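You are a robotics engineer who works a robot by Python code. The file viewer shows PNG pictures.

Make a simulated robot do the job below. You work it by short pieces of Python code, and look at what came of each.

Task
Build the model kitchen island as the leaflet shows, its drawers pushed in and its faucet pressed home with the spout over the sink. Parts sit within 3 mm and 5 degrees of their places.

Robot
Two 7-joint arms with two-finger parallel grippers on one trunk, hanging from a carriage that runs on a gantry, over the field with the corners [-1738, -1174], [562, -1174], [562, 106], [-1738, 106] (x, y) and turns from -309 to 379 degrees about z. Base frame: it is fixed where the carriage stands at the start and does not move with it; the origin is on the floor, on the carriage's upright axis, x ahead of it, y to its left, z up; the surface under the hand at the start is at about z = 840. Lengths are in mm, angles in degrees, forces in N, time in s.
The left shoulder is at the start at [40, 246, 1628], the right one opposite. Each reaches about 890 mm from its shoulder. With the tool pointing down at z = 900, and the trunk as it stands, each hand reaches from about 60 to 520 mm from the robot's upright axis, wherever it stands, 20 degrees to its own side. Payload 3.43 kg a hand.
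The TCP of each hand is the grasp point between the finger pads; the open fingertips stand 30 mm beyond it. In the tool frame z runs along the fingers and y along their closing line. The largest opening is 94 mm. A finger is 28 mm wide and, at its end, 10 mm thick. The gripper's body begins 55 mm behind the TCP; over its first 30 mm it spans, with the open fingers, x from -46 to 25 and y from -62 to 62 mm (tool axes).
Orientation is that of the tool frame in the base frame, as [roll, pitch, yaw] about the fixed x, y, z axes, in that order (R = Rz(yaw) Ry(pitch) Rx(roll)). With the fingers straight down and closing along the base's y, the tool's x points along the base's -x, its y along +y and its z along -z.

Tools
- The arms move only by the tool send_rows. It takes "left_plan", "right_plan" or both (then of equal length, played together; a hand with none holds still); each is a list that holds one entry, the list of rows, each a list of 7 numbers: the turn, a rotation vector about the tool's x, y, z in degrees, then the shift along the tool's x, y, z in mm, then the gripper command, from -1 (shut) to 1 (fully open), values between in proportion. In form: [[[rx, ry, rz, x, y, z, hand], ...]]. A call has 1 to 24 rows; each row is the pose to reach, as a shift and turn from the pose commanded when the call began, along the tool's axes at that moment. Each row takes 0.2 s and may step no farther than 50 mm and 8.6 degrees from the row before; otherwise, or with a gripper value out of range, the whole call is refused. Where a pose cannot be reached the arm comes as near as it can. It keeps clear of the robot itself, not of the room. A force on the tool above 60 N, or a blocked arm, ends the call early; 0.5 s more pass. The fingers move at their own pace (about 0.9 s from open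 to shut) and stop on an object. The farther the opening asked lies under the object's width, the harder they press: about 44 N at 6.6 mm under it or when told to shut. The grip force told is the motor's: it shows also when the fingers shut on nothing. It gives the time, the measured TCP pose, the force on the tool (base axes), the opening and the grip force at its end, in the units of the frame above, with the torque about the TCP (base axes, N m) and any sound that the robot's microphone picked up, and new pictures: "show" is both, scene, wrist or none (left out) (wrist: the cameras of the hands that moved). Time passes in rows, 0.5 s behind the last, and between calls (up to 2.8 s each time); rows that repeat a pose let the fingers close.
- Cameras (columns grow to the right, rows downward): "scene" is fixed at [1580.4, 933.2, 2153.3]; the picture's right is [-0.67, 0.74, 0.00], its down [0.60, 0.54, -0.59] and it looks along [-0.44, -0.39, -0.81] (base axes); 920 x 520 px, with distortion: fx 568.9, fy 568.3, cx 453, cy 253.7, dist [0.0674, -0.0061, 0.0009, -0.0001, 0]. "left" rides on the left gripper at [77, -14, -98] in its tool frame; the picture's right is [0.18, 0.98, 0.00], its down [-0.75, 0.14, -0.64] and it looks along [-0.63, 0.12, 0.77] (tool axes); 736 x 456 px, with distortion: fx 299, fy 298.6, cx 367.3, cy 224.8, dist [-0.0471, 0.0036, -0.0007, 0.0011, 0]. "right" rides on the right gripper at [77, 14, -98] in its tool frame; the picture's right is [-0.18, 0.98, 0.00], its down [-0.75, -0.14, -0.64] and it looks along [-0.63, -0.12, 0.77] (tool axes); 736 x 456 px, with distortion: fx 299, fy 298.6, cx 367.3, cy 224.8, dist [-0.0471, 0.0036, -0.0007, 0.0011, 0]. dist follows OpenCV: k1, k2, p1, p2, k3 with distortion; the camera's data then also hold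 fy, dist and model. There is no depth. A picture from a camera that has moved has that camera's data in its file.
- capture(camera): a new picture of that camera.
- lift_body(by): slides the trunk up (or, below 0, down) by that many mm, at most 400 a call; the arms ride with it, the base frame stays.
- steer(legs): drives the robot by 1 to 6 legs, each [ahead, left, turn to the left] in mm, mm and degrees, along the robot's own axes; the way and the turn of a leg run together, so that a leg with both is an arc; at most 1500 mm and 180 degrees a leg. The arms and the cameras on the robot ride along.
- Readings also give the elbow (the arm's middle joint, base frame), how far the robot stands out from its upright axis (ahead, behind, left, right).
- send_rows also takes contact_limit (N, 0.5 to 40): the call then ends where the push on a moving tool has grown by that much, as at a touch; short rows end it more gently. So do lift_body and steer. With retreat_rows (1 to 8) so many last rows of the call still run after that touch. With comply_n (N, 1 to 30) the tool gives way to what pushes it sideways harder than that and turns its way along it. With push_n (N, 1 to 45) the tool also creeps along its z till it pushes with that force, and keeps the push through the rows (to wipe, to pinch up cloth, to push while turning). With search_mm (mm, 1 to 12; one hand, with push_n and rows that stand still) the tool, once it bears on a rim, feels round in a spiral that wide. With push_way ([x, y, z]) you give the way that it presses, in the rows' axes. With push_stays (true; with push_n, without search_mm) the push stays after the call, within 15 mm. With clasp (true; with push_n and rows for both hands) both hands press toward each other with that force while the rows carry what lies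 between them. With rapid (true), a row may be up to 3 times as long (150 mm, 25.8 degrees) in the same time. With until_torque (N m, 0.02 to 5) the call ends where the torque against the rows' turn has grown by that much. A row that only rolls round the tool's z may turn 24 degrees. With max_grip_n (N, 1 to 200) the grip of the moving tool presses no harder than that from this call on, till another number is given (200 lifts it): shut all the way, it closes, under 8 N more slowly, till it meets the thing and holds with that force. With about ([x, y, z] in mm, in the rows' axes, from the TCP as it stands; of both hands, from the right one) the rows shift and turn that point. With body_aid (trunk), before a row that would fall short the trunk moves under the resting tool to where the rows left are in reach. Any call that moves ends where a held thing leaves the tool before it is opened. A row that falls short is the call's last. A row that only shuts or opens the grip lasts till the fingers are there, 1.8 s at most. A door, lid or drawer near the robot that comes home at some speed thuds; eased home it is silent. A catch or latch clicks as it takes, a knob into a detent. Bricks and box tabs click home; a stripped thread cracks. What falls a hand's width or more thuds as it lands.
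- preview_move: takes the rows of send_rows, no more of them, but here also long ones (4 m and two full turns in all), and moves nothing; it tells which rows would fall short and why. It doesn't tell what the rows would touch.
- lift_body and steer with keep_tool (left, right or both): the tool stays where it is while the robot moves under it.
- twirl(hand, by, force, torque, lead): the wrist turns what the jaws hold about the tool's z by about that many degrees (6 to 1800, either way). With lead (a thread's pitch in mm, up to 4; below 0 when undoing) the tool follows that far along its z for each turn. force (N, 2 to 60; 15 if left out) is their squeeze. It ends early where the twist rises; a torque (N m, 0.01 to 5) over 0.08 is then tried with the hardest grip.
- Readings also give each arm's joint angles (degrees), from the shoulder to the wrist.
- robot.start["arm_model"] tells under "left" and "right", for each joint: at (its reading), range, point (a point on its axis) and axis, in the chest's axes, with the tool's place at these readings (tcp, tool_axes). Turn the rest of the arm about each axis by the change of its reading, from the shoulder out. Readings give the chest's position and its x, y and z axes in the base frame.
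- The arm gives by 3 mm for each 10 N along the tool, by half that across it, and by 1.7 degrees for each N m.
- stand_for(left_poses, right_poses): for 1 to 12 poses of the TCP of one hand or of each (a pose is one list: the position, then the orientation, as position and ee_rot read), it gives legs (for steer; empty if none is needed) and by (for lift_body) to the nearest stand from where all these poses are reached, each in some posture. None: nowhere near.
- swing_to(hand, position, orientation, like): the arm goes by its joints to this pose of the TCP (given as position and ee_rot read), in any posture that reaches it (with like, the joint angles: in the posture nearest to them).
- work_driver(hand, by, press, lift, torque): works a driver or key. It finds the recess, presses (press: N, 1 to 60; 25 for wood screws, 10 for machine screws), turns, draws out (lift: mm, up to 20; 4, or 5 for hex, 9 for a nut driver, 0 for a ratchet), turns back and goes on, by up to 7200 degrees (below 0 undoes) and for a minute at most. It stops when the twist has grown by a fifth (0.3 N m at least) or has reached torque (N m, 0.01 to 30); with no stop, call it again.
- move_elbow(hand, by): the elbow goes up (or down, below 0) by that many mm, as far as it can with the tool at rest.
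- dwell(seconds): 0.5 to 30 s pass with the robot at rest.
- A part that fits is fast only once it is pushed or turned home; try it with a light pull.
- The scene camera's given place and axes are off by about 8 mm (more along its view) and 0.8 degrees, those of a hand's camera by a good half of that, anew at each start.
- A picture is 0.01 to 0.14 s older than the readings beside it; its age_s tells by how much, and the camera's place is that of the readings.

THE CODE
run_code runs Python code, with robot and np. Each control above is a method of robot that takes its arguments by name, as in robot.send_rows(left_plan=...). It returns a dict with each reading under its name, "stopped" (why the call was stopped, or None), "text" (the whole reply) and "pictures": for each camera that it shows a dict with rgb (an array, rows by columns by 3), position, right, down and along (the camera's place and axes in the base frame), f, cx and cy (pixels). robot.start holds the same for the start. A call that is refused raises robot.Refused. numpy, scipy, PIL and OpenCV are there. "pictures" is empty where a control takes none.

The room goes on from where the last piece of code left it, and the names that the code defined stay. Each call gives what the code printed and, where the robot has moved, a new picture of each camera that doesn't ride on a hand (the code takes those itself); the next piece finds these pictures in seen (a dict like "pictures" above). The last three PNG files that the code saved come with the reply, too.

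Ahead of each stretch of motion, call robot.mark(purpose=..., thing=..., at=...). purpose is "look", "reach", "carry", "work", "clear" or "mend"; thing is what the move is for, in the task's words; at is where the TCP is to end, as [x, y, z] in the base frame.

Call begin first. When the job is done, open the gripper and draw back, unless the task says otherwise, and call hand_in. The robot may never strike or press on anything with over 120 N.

Request:
begin()

```text
The code runs in /workdir/runs/start0.
clock: 0.0
left_position: [251.8, 300.1, 1157.1]
left_ee_rot: [179.9, 0.1, -180.0]
left_contact_force: [-0.2, 0.4, 0.5]
left_ft_torque: [0.01, 0.0, 0.01]
left_gripper_width: 94.3
left_grip_force: 0.0
left_joint angles: [-30.1, 0.1, 5.4, 129.2, 17.1, -99.6, -21.5]
left_elbow: [-103.7, 252.3, 1318.4]
right_position: [390.8, 30.7, 1099.2]
right_ee_rot: [-180.0, -0.1, 180.0]
right_contact_force: [-0.4, -0.7, 0.2]
right_ft_torque: [-0.01, -0.02, 0.03]
right_gripper_width: 94.0
right_grip_force: 0.2
right_joint angles: [7.2, -5.7, -37.6, 84.5, -1.9, -93.7, 39.8]
right_elbow: [104.3, -193.5, 1298.2]
trunk travel left (down, up): [-781.0, 0.0]
robot x, y, heading: [-3.0, 5.3, 0.0]
stands out: [445.0, 168.0, 362.0, 309.0]
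chest position: [0.3, -0.9, 1628.6]
chest axes: [[1.0, 0.0, 0.0], [0.0, 1.0, 0.0], [0.0, 0.0, 1.0]]
at 0 s; pictures: scene
```

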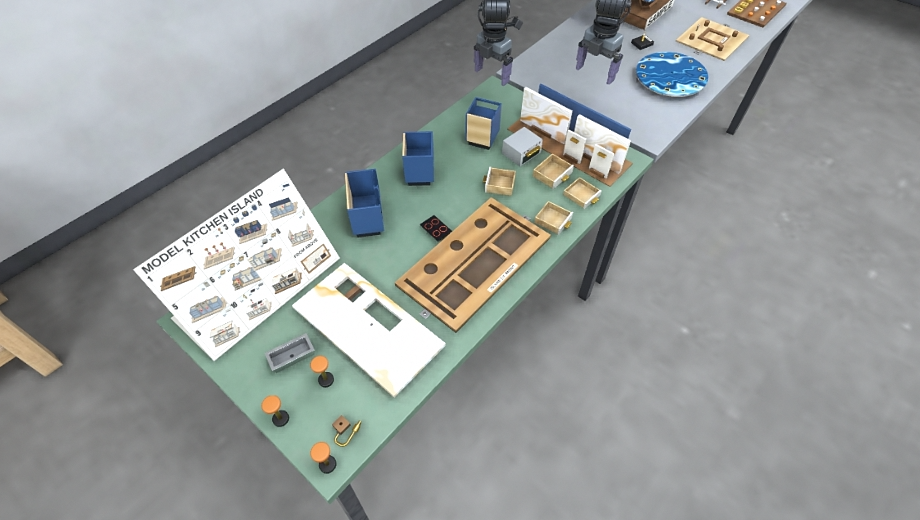

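```python
import json
from PIL import Image
print(robot.start.keys())
print(robot.start['arm_model'])
for k,p in robot.start['pictures'].items():
    print(k,{a:b for a,b in p.items() if a!='rgb'})
P={}
for c in ['scene','left','right']:
    r=robot.capture(camera=c)
    print(r.keys()); 
    p=r['pictures'][c]; P[c]=p
    print({a:b for a,b in p.items() if a!='rgb'})
Image.fromarray(P['left']['rgb']).save('l.png');Image.fromarray(P['right']['rgb']).save('r.png')
im=Image.fromarray(P['scene']['rgb']).crop((120,155,360,370)).resize((1440,1290),Image.LANCZOS); im.save('leaf.png')
```

```text
dict_keys(['stopped', 'text', 'clock', 'left_position', 'left_ee_rot', 'left_contact_force', 'left_ft_torque', 'left_gripper_width', 'left_grip_force', 'left_joint angles', 'left_elbow', 'right_position', 'right_ee_rot', 'right_contact_force', 'right_ft_torque', 'right_gripper_width', 'right_grip_force', 'right_joint angles', 'right_elbow', 'trunk travel left (down, up)', 'robot x, y, heading', 'stands out', 'chest position', 'chest axes', 'pictures', 'arm_model'])
{'left': {'at': [-30.12, 0.15, 5.37, 129.19, 17.13, -99.6, -21.47], 'range': [[-66.0, 170.0], [-23.0, 147.0], [-147.0, 147.0], [2.0, 144.0], [-84.0, 84.0], [-115.0, 115.0], [-172.0, 172.0]], 'point': [[40.0, 173.2, 0.0], [40.0, 246.2, 0.0], [-11.0, 246.4, -87.9], [-103.1, 250.0, -308.7], [180.5, 271.9, -294.3], [252.2, 300.2, -281.3], [252.2, 300.2, -336.3]], 'axis': [[0.0, -1.0, 0.0], [0.865, 0.0, -0.5018], [0.5018, -0.0025, 0.865], [0.0797, -0.9956, -0.0491], [-0.1553, -0.0611, 0.986], [0.3661, -0.9306, 0.0], [-0.0001, 0.0, 1.0]], 'slides': [False, False, False, False, False, False, False], 'tcp': [252.2, 300.2, -471.3], 'tool_axes': [[-1.0, -0.0001, -0.0001], [-0.0001, 1.0, 0.0], [0.0001, 0.0, -1.0]]}, 'right': {'at': [7.18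, -5.71, -37.56, 84.5, -1.86, -93.66, 39.78], 'range': [[-66.0, 170.0], [-23.0, 147.0], [-147.0, 147.0], [2.0, 144.0], [-84.0, 84.0], [-115.0, 115.0], [-172.0, 172.0]], 'point': [[40.0, -173.2, 0.0], [40.0, -246.2, 0.0], [52.6, -236.1, -100.3], [106.5, -193.5, -329.5], [330.8, -18.7, -342.6], [390.8, 31.2, -337.7], [390.8, 31.2, -392.7]], 'axis': [[0.0, -1.0, 0.0], [-0.9922, 0.0, -0.1249], [0.1243, 0.0994, -0.9873], [0.6146, -0.7888, -0.0021], [0.049, 0.0408, -0.998], [0.6398, -0.7685, 0.0], [0.0, 0.0, -1.0]], 'slides': [False, False, False, False, False, False, False], 'tcp': [390.8, 31.2, -527.7], 'tool_axes': [[-1.0, 0.0, 0.0], [0.0, 1.0, 0.0], [0.0, 0.0, -1.0]]}}
scene {'position': array([1580.4,  933.2, 2153.3]), 'right': array([-0.667,  0.745,  0.   ]), 'down': array([ 0.6013,  0.5384, -0.5903]), 'along': array([-0.4398, -0.3938, -0.8071]), 'f': 568.9, 'cx': 453.0, 'cy': 253.7, 'fy': 568.3, 'dist': array([ 0.0674, -0.0061,  0.0009, -0.0001,  0.    ]), 'model': 'radial', 'age_s': 0.103}
right {'position': array([ 314.5,   44.5, 1197.8]), 'right': array([ 1.838e-01,  9.830e-01, -5.000e-04]), 'down': array([ 0.7544, -0.1408,  0.6412]), 'along': array([ 0.6302, -0.1182, -0.7674]), 'f': 299.0, 'cx': 367.3, 'cy': 224.8, 'fy': 298.6, 'dist': array([-0.0471,  0.0036, -0.0007,  0.0011,  0.    ]), 'model': 'radial', 'age_s': 0.083}
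left {'position': array([ 175.4,  287.4, 1255.3]), 'right': array([-0.1843,  0.9829,  0.0018]), 'down': array([0.7543, 0.1402, 0.6414]), 'along': array([ 0.6302,  0.1195, -0.7672]), 'f': 299.0, 'cx': 367.3, 'cy': 224.8, 'fy': 298.6, 'dist': array([-0.0471,  0.0036, -0.0007,  0.0011,  0.    ]), 'model': 'radial', 'age_s': 0.087}
dict_keys(['stopped', 'text', 'taken', 'pictures'])
{'position': array([1580.4,  933.2, 2153.3]), 'right': array([-0.667,  0.745,  0.   ]), 'down': array([ 0.6013,  0.5384, -0.5903]), 'along': array([-0.4398, -0.3938, -0.8071]), 'f': 568.9, 'cx': 453.0, 'cy': 253.7, 'fy': 568.3, 'dist': array([ 0.0674, -0.0061,  0.0009, -0.0001,  0.    ]), 'model': 'radial', 'age_s': 0.103}
dict_keys(['stopped', 'text', 'taken', 'pictures'])
{'position': array([ 175.4,  287.4, 1255.3]), 'right': array([-0.1843,  0.9829,  0.0018]), 'down': array([0.7543, 0.1402, 0.6414]), 'along': array([ 0.6302,  0.1195, -0.7672]), 'f': 299.0, 'cx': 367.3, 'cy': 224.8, 'fy': 298.6, 'dist': array([-0.0471,  0.0036, -0.0007,  0.0011,  0.    ]), 'model': 'radial', 'age_s': 0.087}
dict_keys(['stopped', 'text', 'taken', 'pictures'])
{'position': array([ 314.5,   44.5, 1197.8]), 'right': array([ 1.838e-01,  9.830e-01, -5.000e-04]), 'down': array([ 0.7544, -0.1408,  0.6412]), 'along': array([ 0.6302, -0.1182, -0.7674]), 'f': 299.0, 'cx': 367.3, 'cy': 224.8, 'fy': 298.6, 'dist': array([-0.0471,  0.0036, -0.0007,  0.0011,  0.    ]), 'model': 'radial', 'age_s': 0.083}
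at 0 s; pictures: l.png, r.png, leaf.png
```

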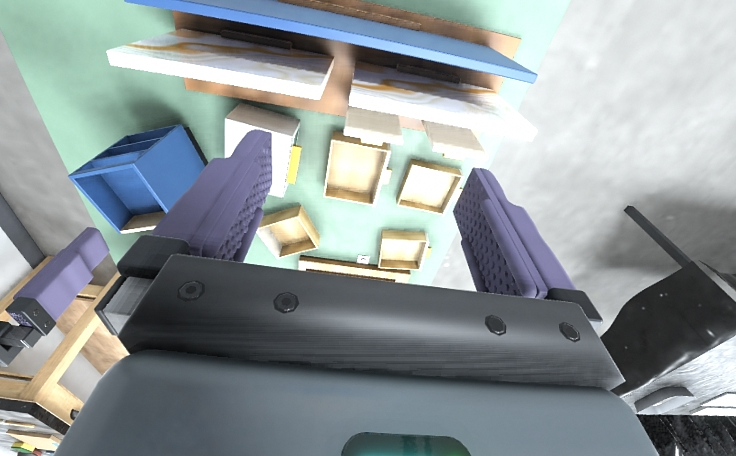

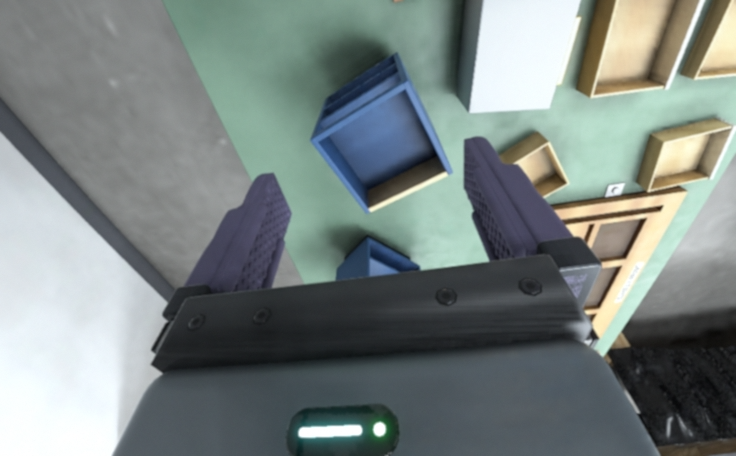

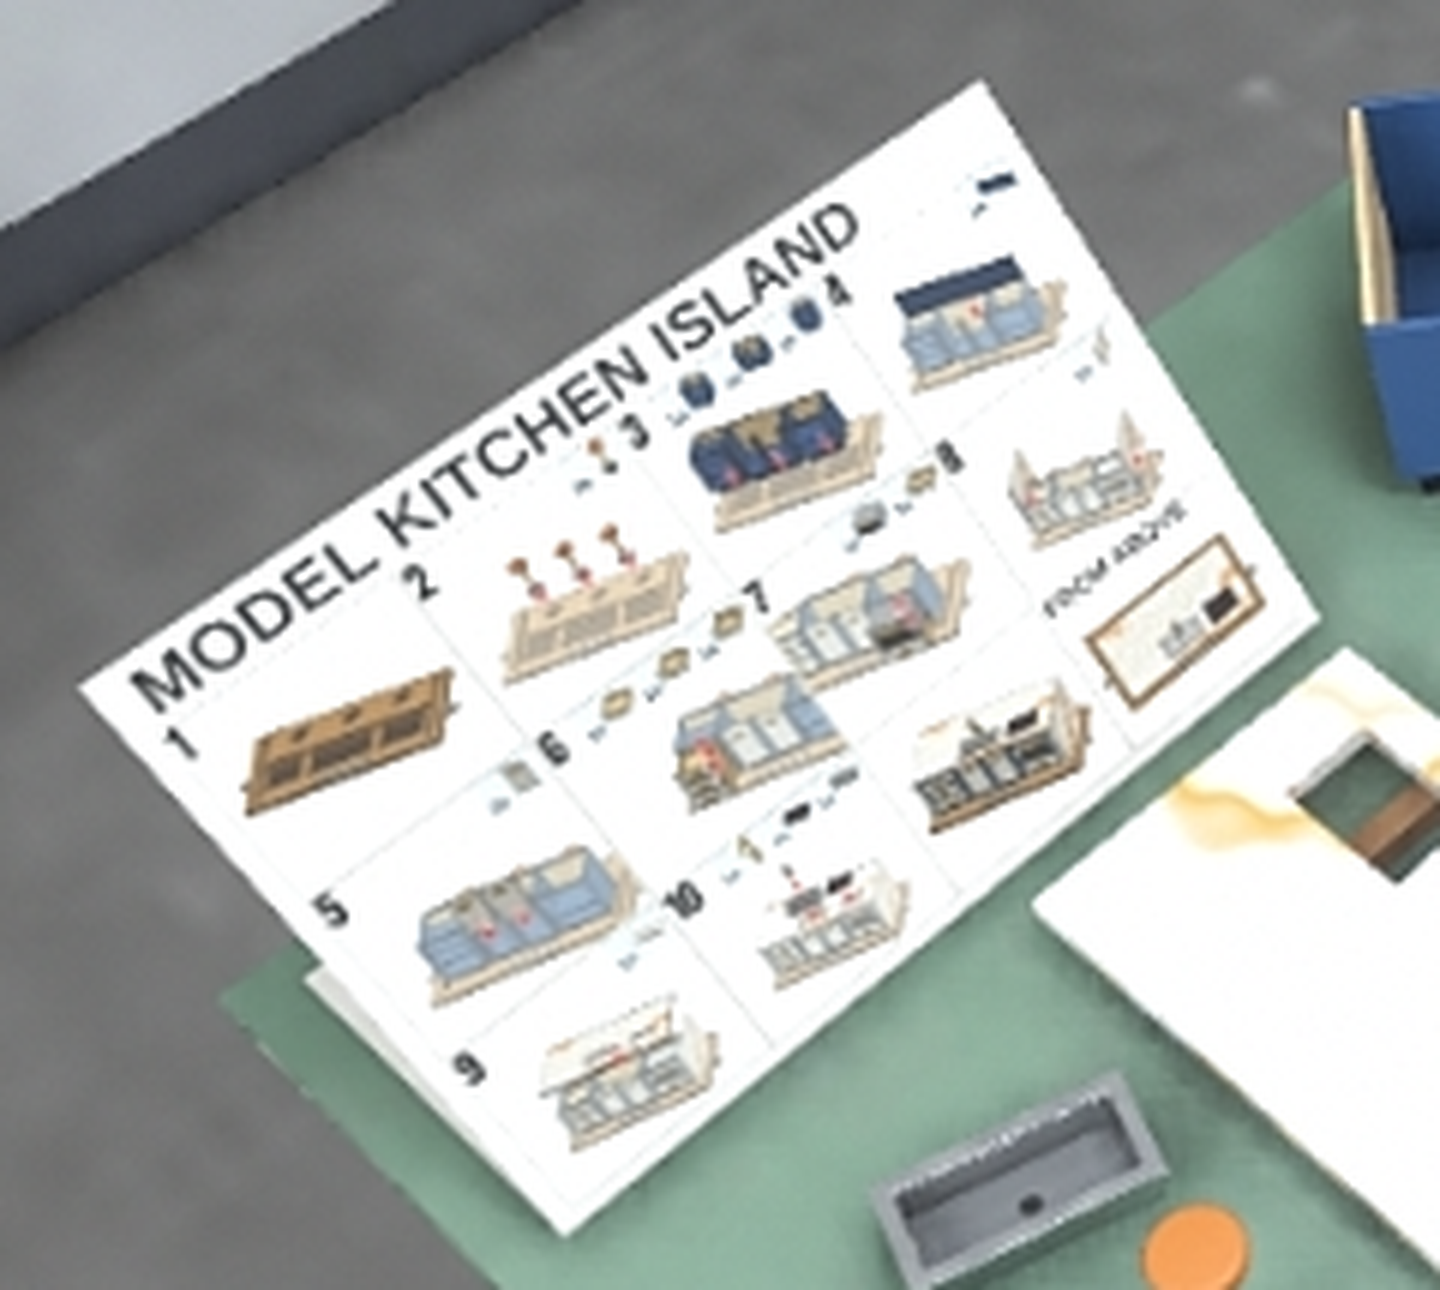

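```python
import cv2, pickle
from scipy.spatial.transform import Rotation as Rot
np.set_printoptions(precision=1,suppress=True,linewidth=160)
def KD(p): return np.array([[p['f'],0,p['cx']],[0,p['fy'],p['cy']],[0,0,1.]]),np.array(p['dist'],float)
def CR(p): return np.array([p['right'],p['down'],p['along']],float)
def ray(p,uv):
    K,D=KD(p); n=cv2.undistortPointsIter(np.array(uv,float).reshape(-1,1,2),K,D,None,None,(3,50,1e-9)).reshape(-1,2)
    d=np.c_[n,np.ones(len(n))]@CR(p); return d/np.linalg.norm(d,axis=1)[:,None]
def onz(p,uv,z):
    d=ray(p,uv); o=np.array(p['position']); t=(z-o[2])/d[:,2]; r=o+d*t[:,None]; return r[0] if np.ndim(uv)==1 else r
def proj(p,X):
    X2=np.array(X,float).reshape(-1,3); K,D=KD(p); c=(X2-p['position'])@CR(p).T
    r=cv2.projectPoints(c,np.zeros(3),np.zeros(3),K,D)[0].reshape(-1,2); return r[0] if np.ndim(X)==1 else r
def tri(obs):
    A=np.zeros((3,3));b=np.zeros(3)
    for p,uv in obs:
        d=ray(p,uv)[0];M=np.eye(3)-np.outer(d,d);A+=M;b+=M@p['position']
    X=np.linalg.solve(A,b); return X,[np.round(proj(p,X)-uv,1) for p,uv in obs]
from PIL import ImageDraw
def crop(p,box,s,name,grid=10,pts=None):
    rgb=p['rgb'] if isinstance(p,dict) else p
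    im=Image.fromarray(rgb).crop(box).resize((int((box[2]-box[0])*s),int((box[3]-box[1])*s)),Image.BICUBIC)
    d=ImageDraw.Draw(im)
    if grid:
        for u in range((box[0]//grid+1)*grid,box[2],grid):
            x=(u-box[0]+.5)*s; d.line([(x,0),(x,6)],fill=(255,0,0)); d.text((x+2,6),str(u),fill=(255,0,0))
        for v in range((box[1]//grid+1)*grid,box[3],grid):
            y=(v-box[1]+.5)*s; d.line([(0,y),(6,y)],fill=(255,0,0)); d.text((8,y-5),str(v),fill=(255,0,0))
    if pts is not None:
        for u,v in pts:
            x=(u-box[0]+.5)*s;y=(v-box[1]+.5)*s; d.ellipse([x-2,y-2,x+2,y+2],outline=(255,0,255))
    im.save(name)
S0=P['scene']
for n,uv in dict(tc1=(158,322),tc2=(329,500),tc3=(654,158),tc4=(497,74),b1=(395,285),b2=(456,331),b3=(551,236),b4=(491,198),top1=(293,305),top2=(395,396),top3=(445,343),top4=(345,263),leafb1=(214,360),leafb2=(340,258),st1=(280,418),st2=(326,379),st3=(327,465),fau=(342,425),sink=(290,352),cook=(434,227),cab1=(368,232),cab2=(419,180),cab3=(482,142)).items():
    print(n,onz(S0,uv,840))
crop(S0,(440,60,680,250),6,'a.png',20)
crop(S0,(330,150,570,340),6,'b.png',20)
crop(S0,(230,250,470,490),6,'c.png',20)
```

```text
tc1 [1536.5 -130.1  840. ]
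tc2 [1530.4  531.3  840. ]
tc3 [146.6 520.  840. ]
tc4 [ 143.6 -135.4  840. ]
b1 [1050.4  244.8  840. ]
b2 [1045.1  464.3  840. ]
b3 [626.  462.9 840. ]
b4 [628.3 237.7 840. ]
top1 [1275.9   87.5  840. ]
top2 [1274.2  471.7  840. ]
top3 [1089.7  466.3  840. ]
top4 [1092.    87.2  840. ]
leafb1 [1504.9   68.2  840. ]
leafb2 [1089.8   63.6  840. ]
st1 [1489.3  308.7  840. ]
st2 [1355.5  314.5  840. ]
st3 [1486.4  472.5  840. ]
fau [1405.1  429.6  840. ]
sink [1367.9  191.2  840. ]
cook [829.2 185.1 840. ]
cab1 [972.4  53.6 840. ]
cab2 [721.4  20.  840. ]
cab3 [456.5  56.5 840. ]
at 0 s; pictures: a.png, b.png, c.png
```

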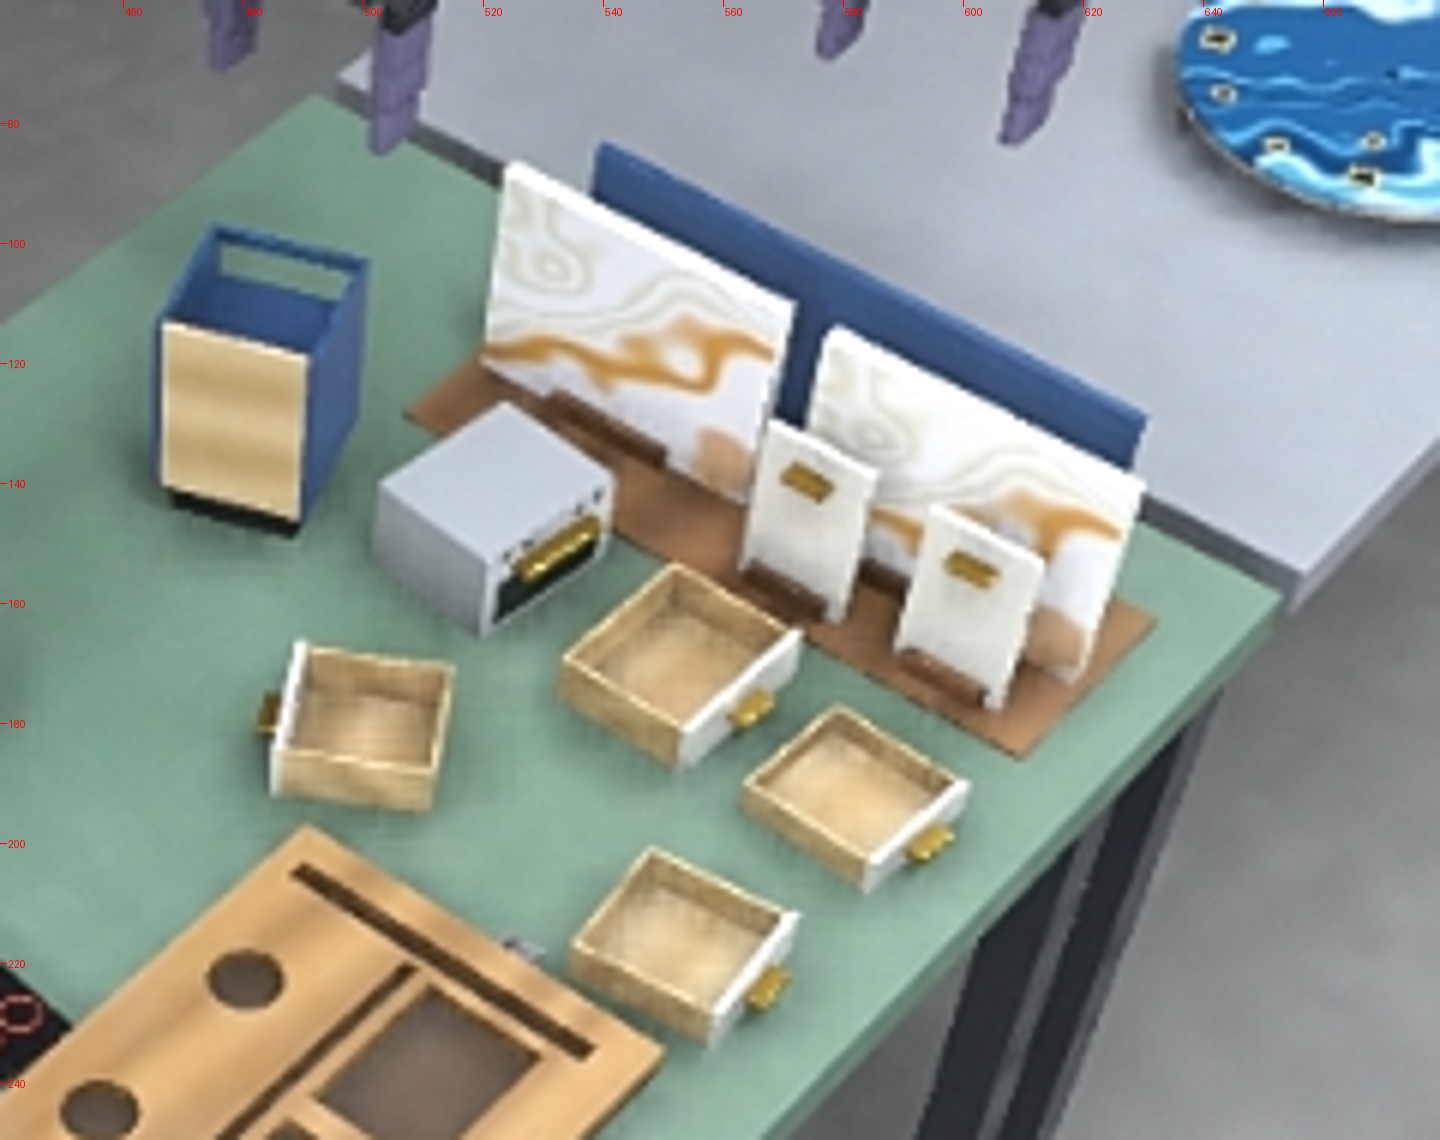

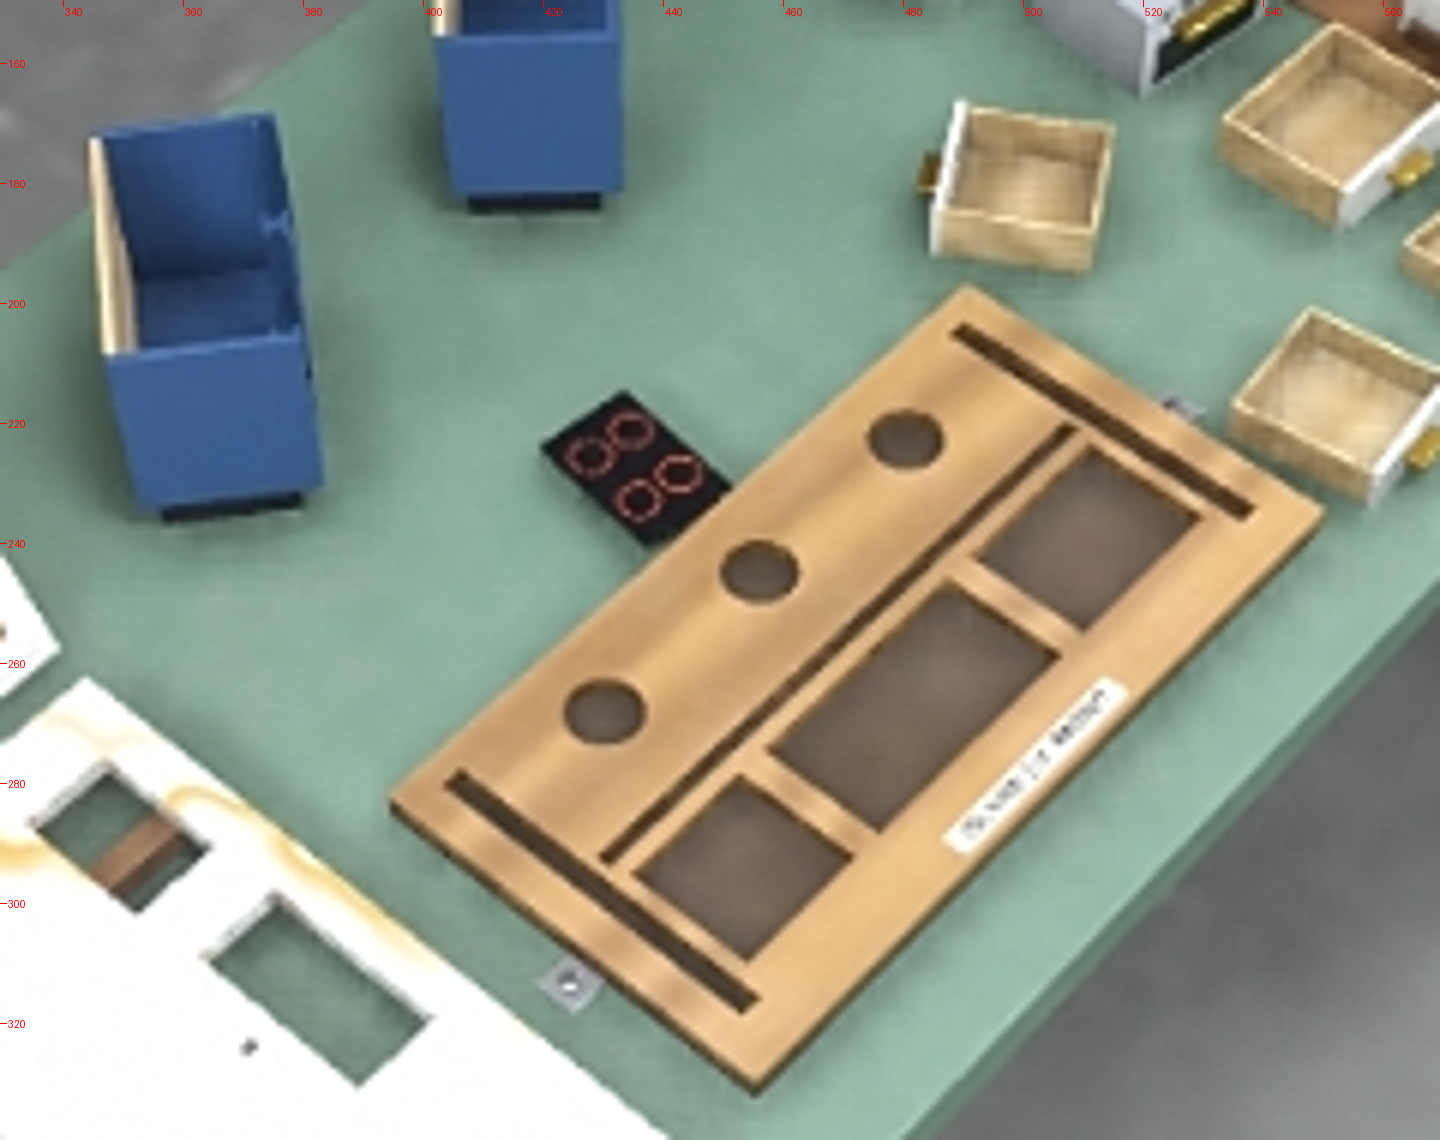

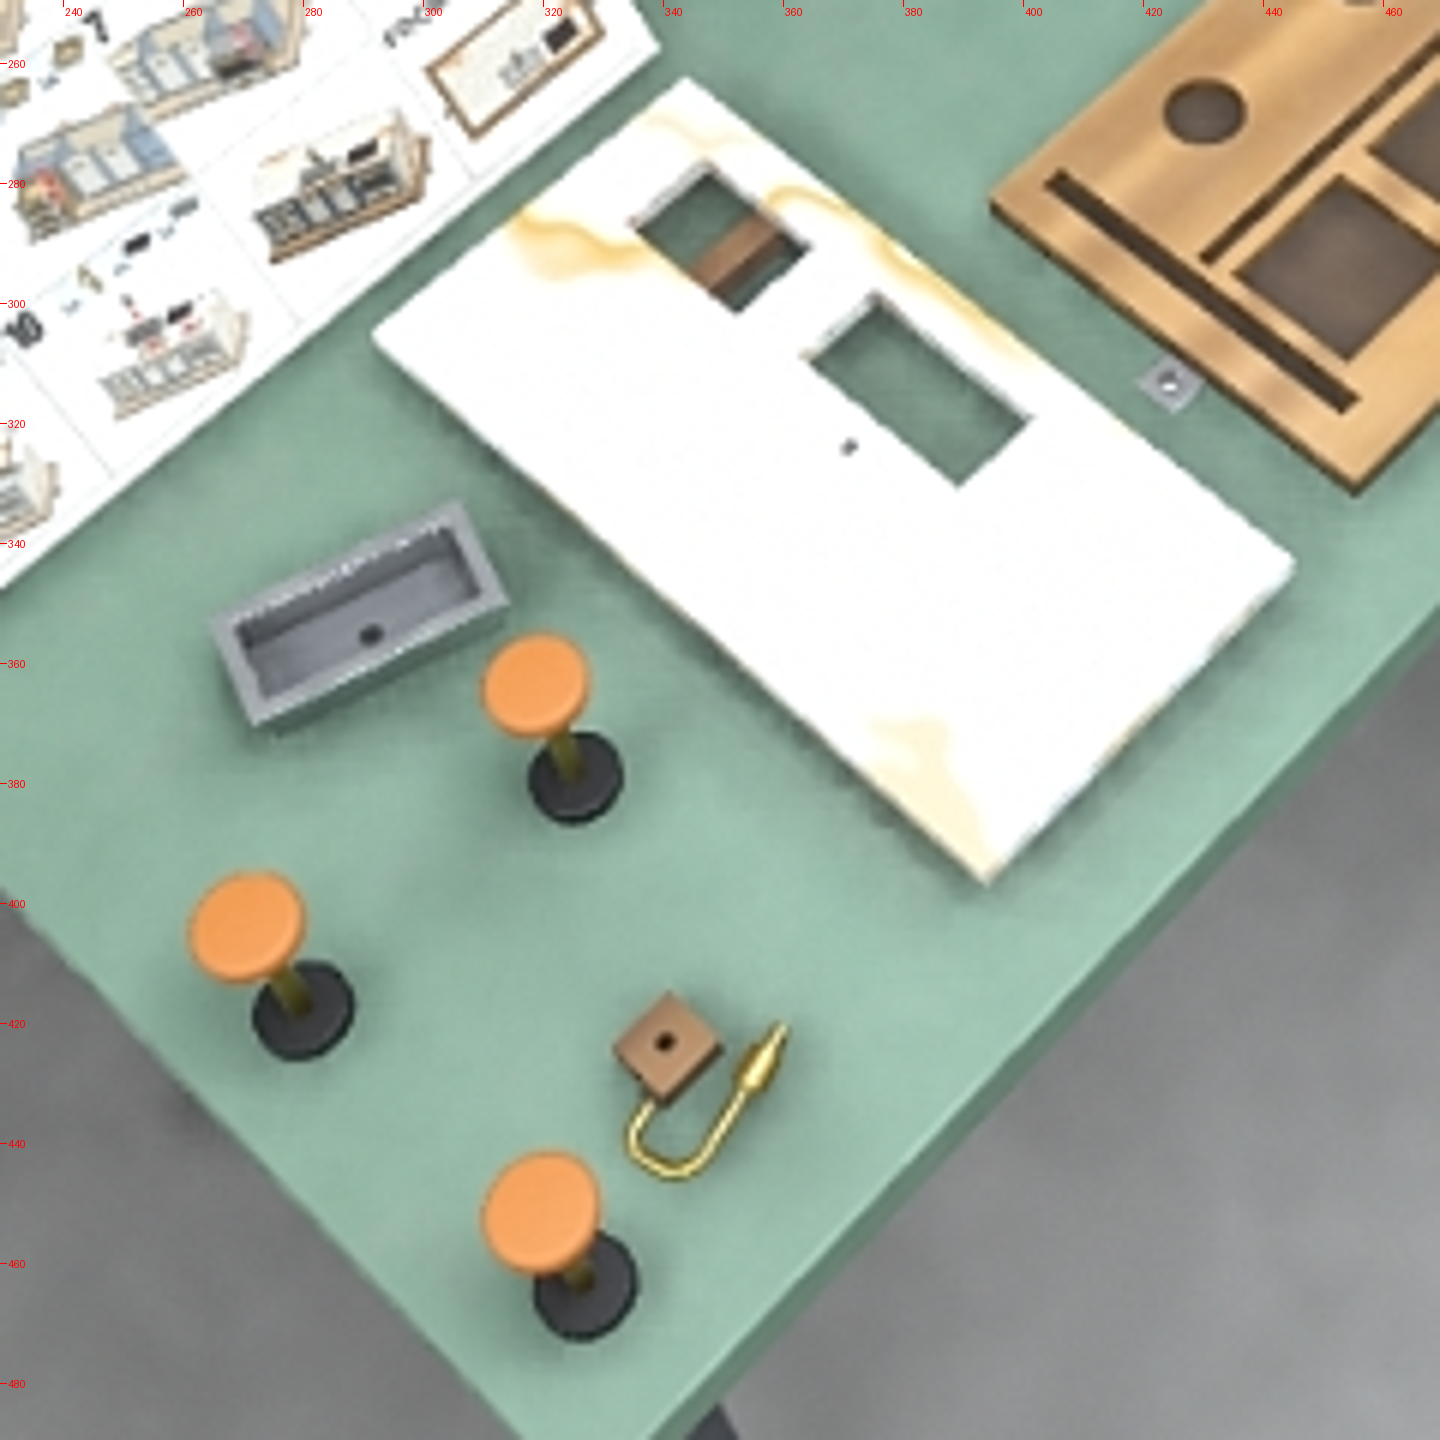

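```python
for pos in [[1489,309,905],[1355,314,905],[1486,472,905],[1405,430,850],[840,290,920],[1180,280,870]]:
    for h in ['left','right']:
        for rot in [[180,0,180],[180,0,90],[180,-30,180],[180,30,180]]:
            try:
                r=robot.stand_for(**{h+'_poses':[pos+rot]})
                print(pos,h,rot,{k:v for k,v in r.items() if k not in('pictures','text','stopped')})
            except Exception as e: print(pos,h,rot,'ERR',e)
print(r['text'])
```

```text
[1489, 309, 905] left [180, 0, 180] {'legs': None, 'by': None}
[1489, 309, 905] left [180, 0, 90] {'legs': None, 'by': None}
[1489, 309, 905] left [180, -30, 180] {'legs': None, 'by': None}
[1489, 309, 905] left [180, 30, 180] {'legs': [[561.7, 102.6, 0.0], [0.0, 0.0, -60.0]], 'by': -400.0}
[1489, 309, 905] right [180, 0, 180] {'legs': None, 'by': None}
[1489, 309, 905] right [180, 0, 90] {'legs': None, 'by': None}
[1489, 309, 905] right [180, -30, 180] {'legs': None, 'by': None}
[1489, 309, 905] right [180, 30, 180] {'legs': [[561.7, 102.6, 0.0], [0.0, 0.0, 90.0]], 'by': -400.0}
[1355, 314, 905] left [180, 0, 180] {'legs': [[561.7, 102.6, 0.0], [0.0, 0.0, -60.0]], 'by': -400.0}
[1355, 314, 905] left [180, 0, 90] {'legs': [[561.7, 102.6, 0.0], [0.0, 0.0, -60.0]], 'by': -400.0}
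[1355, 314, 905] left [180, -30, 180] {'legs': None, 'by': None}
[1355, 314, 905] left [180, 30, 180] {'legs': [[561.7, 102.6, 0.0], [0.0, 0.0, -30.0]], 'by': -400.0}
[1355, 314, 905] right [180, 0, 180] {'legs': [[561.7, 102.6, 0.0], [0.0, 0.0, 90.0]], 'by': -400.0}
[1355, 314, 905] right [180, 0, 90] {'legs': [[561.7, 102.6, 0.0], [0.0, 0.0, 90.0]], 'by': -400.0}
[1355, 314, 905] right [180, -30, 180] {'legs': None, 'by': None}
[1355, 314, 905] right [180, 30, 180] {'legs': [[561.7, 102.6, 0.0], [0.0, 0.0, 60.0]], 'by': -400.0}
[1486, 472, 905] left [180, 0, 180] {'legs': None, 'by': None}
[1486, 472, 905] left [180, 0, 90] {'legs': None, 'by': None}
[1486, 472, 905] left [180, -30, 180] {'legs': None, 'by': None}
[1486, 472, 905] left [180, 30, 180] {'legs': None, 'by': None}
[1486, 472, 905] right [180, 0, 180] {'legs': None, 'by': None}
[1486, 472, 905] right [180, 0, 90] {'legs': None, 'by': None}
[1486, 472, 905] right [180, -30, 180] {'legs': None, 'by': None}
[1486, 472, 905] right [180, 30, 180] {'legs': None, 'by': None}
[1405, 430, 850] left [180, 0, 180] {'legs': None, 'by': None}
[1405, 430, 850] left [180, 0, 90] {'legs': None, 'by': None}
[1405, 430, 850] left [180, -30, 180] {'legs': None, 'by': None}
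[1405, 430, 850] left [180, 30, 180] {'legs': [[561.7, 102.6, 0.0], [0.0, 0.0, -60.0]], 'by': -400.0}
[1405, 430, 850] right [180, 0, 180] {'legs': None, 'by': None}
[1405, 430, 850] right [180, 0, 90] {'legs': None, 'by': None}
[1405, 430, 850] right [180, -30, 180] {'legs': None, 'by': None}
[1405, 430, 850] right [180, 30, 180] {'legs': [[561.7, 102.6, 0.0], [0.0, 0.0, 90.0]], 'by': -400.0}
[840, 290, 920] left [180, 0, 180] {'legs': [[300.0, 0.0, 0.0]], 'by': -300.0}
[840, 290, 920] left [180, 0, 90] {'legs': [[300.0, 0.0, 0.0]], 'by': -300.0}
[840, 290, 920] left [180, -30, 180] {'legs': [[450.0, 75.0, 0.0]], 'by': -200.0}
[840, 290, 920] left [180, 30, 180] {'legs': [[225.0, 0.0, 0.0]], 'by': -300.0}
[840, 290, 920] right [180, 0, 180] {'legs': [[375.0, 102.6, 0.0], [0.0, 0.0, 15.0]], 'by': -400.0}
[840, 290, 920] right [180, 0, 90] {'legs': [[375.0, 102.6, 0.0], [0.0, 0.0, 15.0]], 'by': -400.0}
[840, 290, 920] right [180, -30, 180] {'legs': [[561.7, 102.6, 0.0]], 'by': -400.0}
[840, 290, 920] right [180, 30, 180] {'legs': [[375.0, 102.6, 0.0]], 'by': -400.0}
[1180, 280, 870] left [180, 0, 180] {'legs': [[561.7, 0.0, 0.0], [0.0, 0.0, -15.0]], 'by': -400.0}
[1180, 280, 870] left [180, 0, 90] {'legs': [[561.7, 0.0, 0.0], [0.0, 0.0, -15.0]], 'by': -400.0}
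[1180, 280, 870] left [180, -30, 180] {'legs': [[525.0, 102.6, 0.0], [0.0, 0.0, -60.0]], 'by': -400.0}
[1180, 280, 870] left [180, 30, 180] {'legs': [[525.0, 0.0, 0.0]], 'by': -400.0}
[1180, 280, 870] right [180, 0, 180] {'legs': [[561.7, 75.0, 0.0], [0.0, 0.0, 60.0]], 'by': -300.0}
[1180, 280, 870] right [180, 0, 90] {'legs': [[561.7, 75.0, 0.0], [0.0, 0.0, 60.0]], 'by': -300.0}
[1180, 280, 870] right [180, -30, 180] {'legs': [[561.7, 102.6, 0.0], [0.0, 0.0, 60.0]], 'by': -400.0}
[1180, 280, 870] right [180, 30, 180] {'legs': [[561.7, 102.6, 0.0], [0.0, 0.0, 30.0]], 'by': -400.0}
legs: [[561.7, 102.6, 0.0], [0.0, 0.0, 30.0]]
by: -400.0
at 0 s; pictures: scene
```

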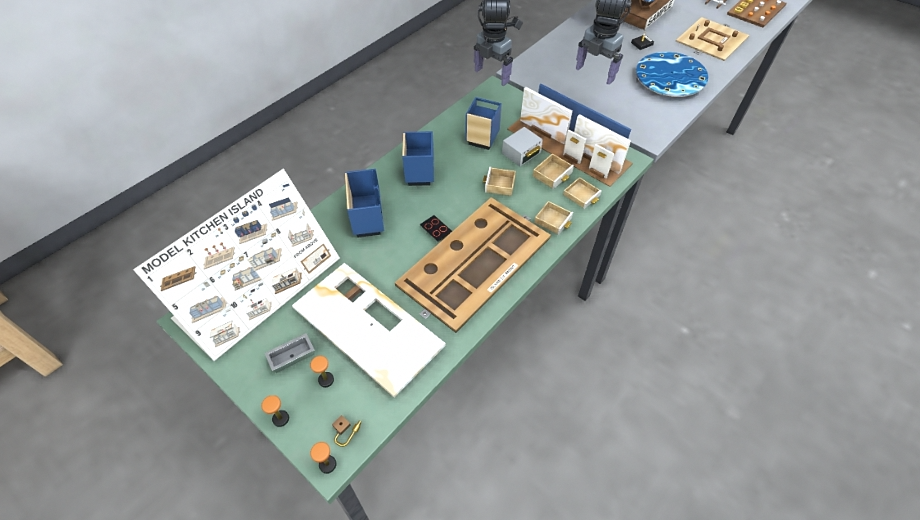

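```python
AM=robot.start['arm_model']
def E2R(e): return Rot.from_euler('xyz',e,degrees=True).as_matrix()
def R2E(R): return Rot.from_matrix(R).as_euler('xyz',degrees=True)
def Rz(a): return Rot.from_euler('z',a,degrees=True).as_matrix()
def Rx(a): return Rot.from_euler('x',a,degrees=True).as_matrix()
def Ry(a): return Rot.from_euler('y',a,degrees=True).as_matrix()
def rod(a,t):
    K=np.array([[0,-a[2],a[1]],[a[2],0,-a[0]],[-a[1],a[0],0]]); return np.eye(3)+np.sin(t)*K+(1-np.cos(t))*K@K
def fk(h,q):
    m=AM[h]; R=np.eye(3); t=np.zeros(3); pts=[];axs=[]
    for i in range(7):
        a=np.array(m['axis'][i],float);a/=np.linalg.norm(a); p=np.array(m['point'][i],float)
        pts.append(R@p+t); axs.append(R@a)
        Ri=rod(a,np.radians(q[i]-m['at'][i])); t=R@(p-Ri@p)+t; R=R@Ri
    return R@np.array(m['tcp'])+t, R@np.array(m['tool_axes']).T, np.array(pts),np.array(axs)
for h in ['left','right']:
    p,R,pts,axs=fk(h,np.zeros(7)); print(h,p);print(R);print(pts);print(axs)
r=robot.preview_move(left_plan=[[[0,0,0,-200,0,0,1],[0,0,0,-400,0,100,1]]])
print({k:v for k,v in r.items() if k!='pictures'})
import inspect
print([a for a in dir(robot) if not a.startswith('_')])
```

```text
left [  40.   246.1 -890.1]
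[[-1.  0. -0.]
 [ 0.  1. -0.]
 [ 0. -0. -1.]]
[[  40.   173.2    0. ]
 [  40.   246.2    0. ]
 [  40.   246.1 -101.6]
 [  71.3  246.2 -338.8]
 [  40.1  246.1 -621.9]
 [  40.   246.1 -700.1]
 [  40.   246.1 -755.1]]
[[ 0. -1.  0.]
 [ 1.  0.  0.]
 [-0.  0.  1.]
 [-0. -1.  0.]
 [ 1. -0. -0.]
 [-0. -1.  0.]
 [ 0.  0.  1.]]
right [  40.  -246.3 -890. ]
[[-1.  0. -0.]
 [ 0.  1. -0.]
 [ 0. -0. -1.]]
[[  40.  -173.2    0. ]
 [  40.  -246.2    0. ]
 [  40.  -246.2 -101.6]
 [  71.3 -246.2 -338.8]
 [  40.1 -246.2 -621.8]
 [  40.  -246.3 -700. ]
 [  40.  -246.3 -755. ]]
[[ 0. -1.  0.]
 [-1.  0.  0.]
 [-0. -0. -1.]
 [-0. -1.  0.]
 [-1.  0.  0.]
 [-0. -1.  0.]
 [-0. -0. -1.]]
{'stopped': None, 'text': "left hand would fall short: row 1, 2 (row 1: the arm would meet the robot's body; short by 190.0 mm and 0.0 degrees; the last pose is in reach with the trunk moved by -50.0 mm; with body_aid the robot looks for a place from which the rows are in reach)", 'left hand would fall short': "row 1, 2 (row 1: the arm would meet the robot's body; short by 190.0 mm and 0.0 degrees; the last pose is in reach with the trunk moved by -50.0 mm; with body_aid the robot looks for a place from which the rows are in reach)"}
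['Refused', 'start']
at 0 s; pictures: scene
```

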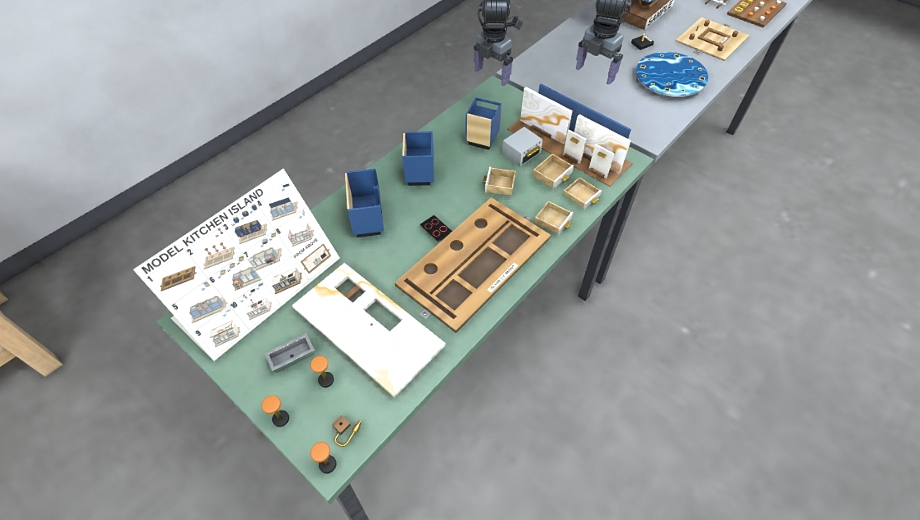

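```python
for v in [(-20,0,0),(-50,0,0),(-100,0,0),(-200,0,0),(0,50,0),(0,-50,0),(0,0,50),(0,0,-50),(50,0,0),(-200,100,50),(-200,0,50),(-300,0,0)]:
    for h in ['left','right']:
        r=robot.preview_move(**{h+'_plan':[[[0,0,0,*v,1]]]})
        print(h,v,r['text'])
```

```text
left (-20, 0, 0) left hand would fall short: row 1 (row 1: the arm would meet the robot's body; short by 9.0 mm and 0.0 degrees; another posture of the arm reaches the last pose; with body_aid the robot looks for a place from which the rows are in reach)
right (-20, 0, 0) every row is in reach
left (-50, 0, 0) left hand would fall short: row 1 (row 1: the arm would meet the robot's body; short by 40.0 mm and 0.0 degrees; another posture of the arm reaches the last pose; with body_aid the robot looks for a place from which the rows are in reach)
right (-50, 0, 0) every row is in reach
left (-100, 0, 0) left hand would fall short: row 1 (row 1: the arm would meet the robot's body; short by 90.0 mm and 0.0 degrees; another posture of the arm reaches the last pose; with body_aid the robot looks for a place from which the rows are in reach)
right (-100, 0, 0) every row is in reach
left (-200, 0, 0) left hand would fall short: row 1 (row 1: the arm would meet the robot's body; short by 190.0 mm and 0.0 degrees; another posture of the arm reaches the last pose; with body_aid the robot looks for a place from which the rows are in reach)
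right (-200, 0, 0) every row is in reach
left (0, 50, 0) every row is in reach
right (0, 50, 0) right hand would fall short: row 1 (row 1: the arm would meet the robot's body; short by 13.0 mm and 0.0 degrees; another posture of the arm reaches the last pose; with body_aid the robot looks for a place from which the rows are in reach)
left (0, -50, 0) every row is in reach
right (0, -50, 0) every row is in reach
left (0, 0, 50) every row is in reach
right (0, 0, 50) every row is in reach
left (0, 0, -50) left hand would fall short: row 1 (row 1: the arm would meet the robot's body; short by 47.0 mm and 0.0 degrees; another posture of the arm reaches the last pose; with body_aid the robot looks for a place from which the rows are in reach)
right (0, 0, -50) every row is in reach
left (50, 0, 0) every row is in reach
right (50, 0, 0) every row is in reach
left (-200, 100, 50) left hand would fall short: row 1 (row 1: the arm would meet the robot's body; short by 202.0 mm and 0.0 degrees; another posture of the arm reaches the last pose; with body_aid the robot looks for a place from which the rows are in reach)
right (-200, 100, 50) right hand would fall short: row 1 (row 1: the arm would meet the robot's body; short by 89.0 mm and 0.0 degrees; no clear posture reaches the last pose from here; with body_aid the robot looks for a place from which the rows are in reach)
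left (-200, 0, 50) every row is in reach
right (-200, 0, 50) right hand would fall short: row 1 (row 1: the arm is stretched; short by 28.0 mm and 0.0 degrees; the last pose is in reach with the trunk moved by -50.0 mm; with body_aid the robot looks for a place from which the rows are in reach)
left (-300, 0, 0) left hand would fall short: row 1 (row 1: the arm would meet the robot's body; short by 290.0 mm and 0.0 degrees; another posture of the arm reaches the last pose; with body_aid the robot looks for a place from which the rows are in reach)
right (-300, 0, 0) right hand would fall short: row 1 (row 1: joint 2 at its end (1 is at the shoulder); short by 96.0 mm and 0.0 degrees; no clear posture reaches the last pose from here; with body_aid the robot looks for a place from which the rows are in reach)
at 0 s; pictures: scene
```

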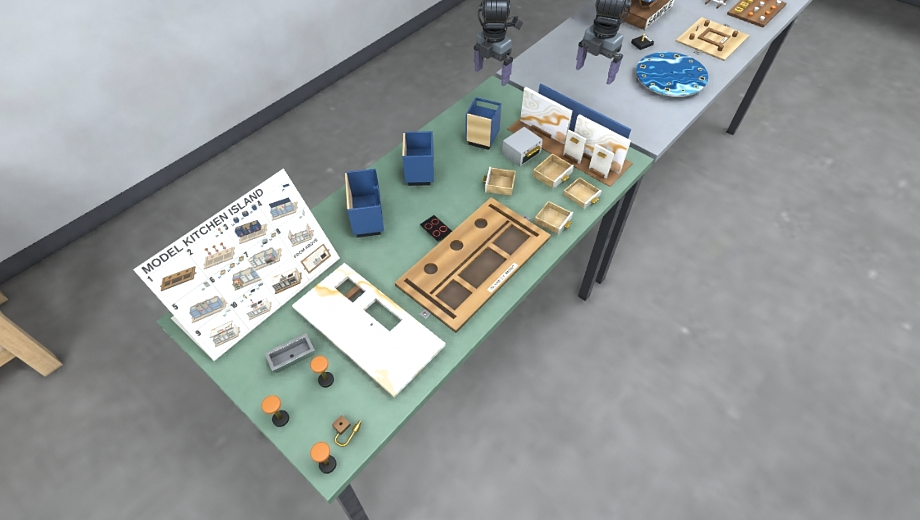

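```python
LIM={h:np.array(AM[h]['range']) for h in AM}
def fkw(h,q,st):
    p,R,pts,axs=fk(h,q); Rb=Rz(st[2]); c=np.array([st[0],st[1],st[3]])
    return Rb@p+c,Rb@R,pts@Rb.T+c,axs@Rb.T
def ik(h,p,R,st,q0,it=60,ns=0.0):
    q=np.array(q0,float); lo,hi=LIM[h][:,0]+2,LIM[h][:,1]-2
    for k in range(it):
        pc,Rc,pts,axs=fkw(h,q,st)
        e=np.r_[p-pc,200*Rot.from_matrix(R@Rc.T).as_rotvec()]
        if np.linalg.norm(e)<0.05 and (ns==0 or k>it-10): break
        J=np.r_[np.cross(axs,pc-pts).T,200*axs.T]
        w=np.ones(7)
        for _ in range(3):
            Jw=J*w; dq=np.degrees(w*(Jw.T@np.linalg.solve(Jw@Jw.T+100*np.eye(6),e)))
            bad=((q+dq<lo)&(dq<0)&(q-lo<.5))|((q+dq>hi)&(dq>0)&(hi-q<.5))
            if not bad.any(): break
            w[bad]=0
        m=np.abs(dq).max(); 
        if m>15: dq*=15/m
        q=np.clip(q+dq,lo,hi)
    return q,np.linalg.norm(e)
def camclear(h,q):
    p,R,pts,axs=fk(h,q); c=p+R@np.array([77,-14 if h=='left' else 14,-98.])
    a,b=pts[3],pts[4]; t=np.clip((c-a)@(b-a)/((b-a)@(b-a)),0,1); return np.linalg.norm(c-a-t*(b-a))
def margin(h,q): return np.minimum(q-LIM[h][:,0],LIM[h][:,1]-q).min()
rng=np.random.default_rng(0)
def sols(h,p,R,st,n=25):
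    out=[]
    for i in range(n):
        q0=rng.uniform(LIM[h][:,0],LIM[h][:,1])*.6; q0[3]=rng.uniform(30,110)
        q,e=ik(h,np.array(p,float),R,st,q0)
        if e<0.5: out.append((margin(h,q),q,fkw(h,q,st)[2][3],camclear(h,q)))
    out.sort(key=lambda s:-s[0]); return out
# tool orientation: az = direction of tool x (camera side) in plan; tilt>0 : fingers lean toward the camera side
def TR(az,tilt=0,roll=0): return Rz(az)@Ry(-tilt)@Rx(180+roll)
print(TR(0,30))
print('start camclear',camclear('left',AM['left']['at']))
for zc in [1400,1330,1260]:
  for psi in [-60,-45]:
    st=(560,104,psi,zc)
    for nm,p,R in [('s3 top',[1486,472,908],TR(22,50)),('s3 top60',[1486,472,908],TR(22,60)),('s3 top40',[1486,472,908],TR(22,40)),('s1 top40',[1489,309,908],TR(10,40)),('s2 top20',[1355,314,908],TR(10,20))]:
        s=sols('left',p,R,st,12)
        print(zc,psi,nm,len(s), *( (round(s[0][0]),s[0][1],s[0][2],round(s[0][3])) if s else ()))
```

```text
[[ 0.9 -0.   0.5]
 [ 0.  -1.  -0. ]
 [ 0.5  0.  -0.9]]
start camclear 80.04828589278739
1400 -60 s3 top 0
1400 -60 s3 top60 0
1400 -60 s3 top40 0
1400 -60 s1 top40 12 38 [  41.    73.7 -104.1   39.7  -11.5   -2.7  -28.7] [1105.4  284.8 1301.1] 186
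1400 -60 s2 top20 12 55 [ 14.1  91.6 -73.8  72.3 -22.   -0.8 -28.2] [1094.1  350.4 1381.9] 187
1400 -45 s3 top 0
1400 -45 s3 top60 0
1400 -45 s3 top40 0
1400 -45 s1 top40 11 15 [  58.3   46.9 -129.4   17.3  -14.7    7.9  -23. ] [1068.3  270.3 1252.3] 191
1400 -45 s2 top20 10 40 [ 39.4  72.9 -69.3  61.8 -43.5 -12.  -49.9] [1048.6  409.5 1308.4] 181
1330 -60 s3 top 12 42 [  0.3  85.  -69.8  44.1  -5.9  -8.8 -21. ] [1088.9  350.2 1271. ] 182
1330 -60 s3 top60 12 45 [  6.   83.7 -80.   46.5  -0.3 -21.8 -18.2] [1088.2  348.2 1262.8] 172
1330 -60 s3 top40 12 34 [ 13.2  83.7 -80.1  36.4 -11.9   6.4 -23.2] [1092.3  341.1 1264.9] 191
1330 -60 s1 top40 12 53 [ 23.9  86.1 -70.5  55.2 -20.8  -9.1 -40.3] [1099.7  333.8 1286.2] 182
1330 -60 s2 top20 12 43 [ -5.7 104.1 -58.6  82.5 -19.2   2.1 -20.5] [1094.4  341.  1384.8] 188
1330 -45 s3 top 12 36 [  12.5   54.1   10.1   37.7  -11.4  -29.9 -117.7] [1009.7  395.  1146.9] 187
1330 -45 s3 top60 10 39 [  8.9  60.7 -15.7  41.2  -0.8 -25.5 -93. ] [1008.3  415.9 1163.5] 182
1330 -45 s3 top40 12 25 [  24.8   51.7   23.    27.3  -14.8  -37.4 -138.7] [1033.7  365.1 1160. ] 192
1330 -45 s1 top40 12 41 [  24.5   51.1   -1.2   43.5  -25.1  -39.1 -113.6] [1031.   353.2 1148.6] 183
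1330 -45 s2 top20 12 35 [ 61.2  80.8 -88.7  72.  -49.  -10.8 -43.7] [1048.3  429.8 1289.7] 181
1260 -60 s3 top 12 50 [ 32.   97.3 -96.8  57.2  -9.7 -10.3 -23.3] [1082.9  370.8 1268.4] 181
1260 -60 s3 top60 11 51 [  4.6  96.3 -78.9  60.4  -2.3 -23.2 -16. ] [1090.6  357.7 1267. ] 171
1260 -60 s3 top40 12 48 [ 30.5  96.  -91.3  50.1 -17.1   3.9 -26.5] [1086.6  364.8 1263.1] 189
1260 -60 s1 top40 12 52 [ 34.8  95.2 -75.3  64.6 -27.4 -10.2 -40.8] [1091.   357.  1264.8] 182
1260 -60 s2 top20 12 38 [ 48.8 108.6 -86.4  87.  -42.7  -2.4 -35.5] [1051.3  407.8 1313.1] 186
1260 -45 s3 top 11 50 [   3.2   58.7   18.6   51.6  -20.2  -38.6 -110.3] [ 998.3  430.8 1094.5] 182
1260 -45 s3 top60 10 54 [  -4.8   61.3    9.9   56.3   -6.5  -34.4 -102.4] [ 986.6  449.5 1099.9] 181
1260 -45 s3 top40 10 39 [  15.9   58.7   20.6   41.4  -30.5  -43.6 -117.1] [1023.4  406.4 1107.9] 183
1260 -45 s1 top40 11 47 [ 71.6  72.1 -94.4  53.2 -37.  -16.2 -54.4] [1072.9  381.8 1215.5] 179
1260 -45 s2 top20 12 27 [ 99.4  19.6 119.6  80.8  45.3  -1.1  41.6] [1079.   130.2 1295.4] 187
at 0 s; pictures: none, as the robot has not moved
```

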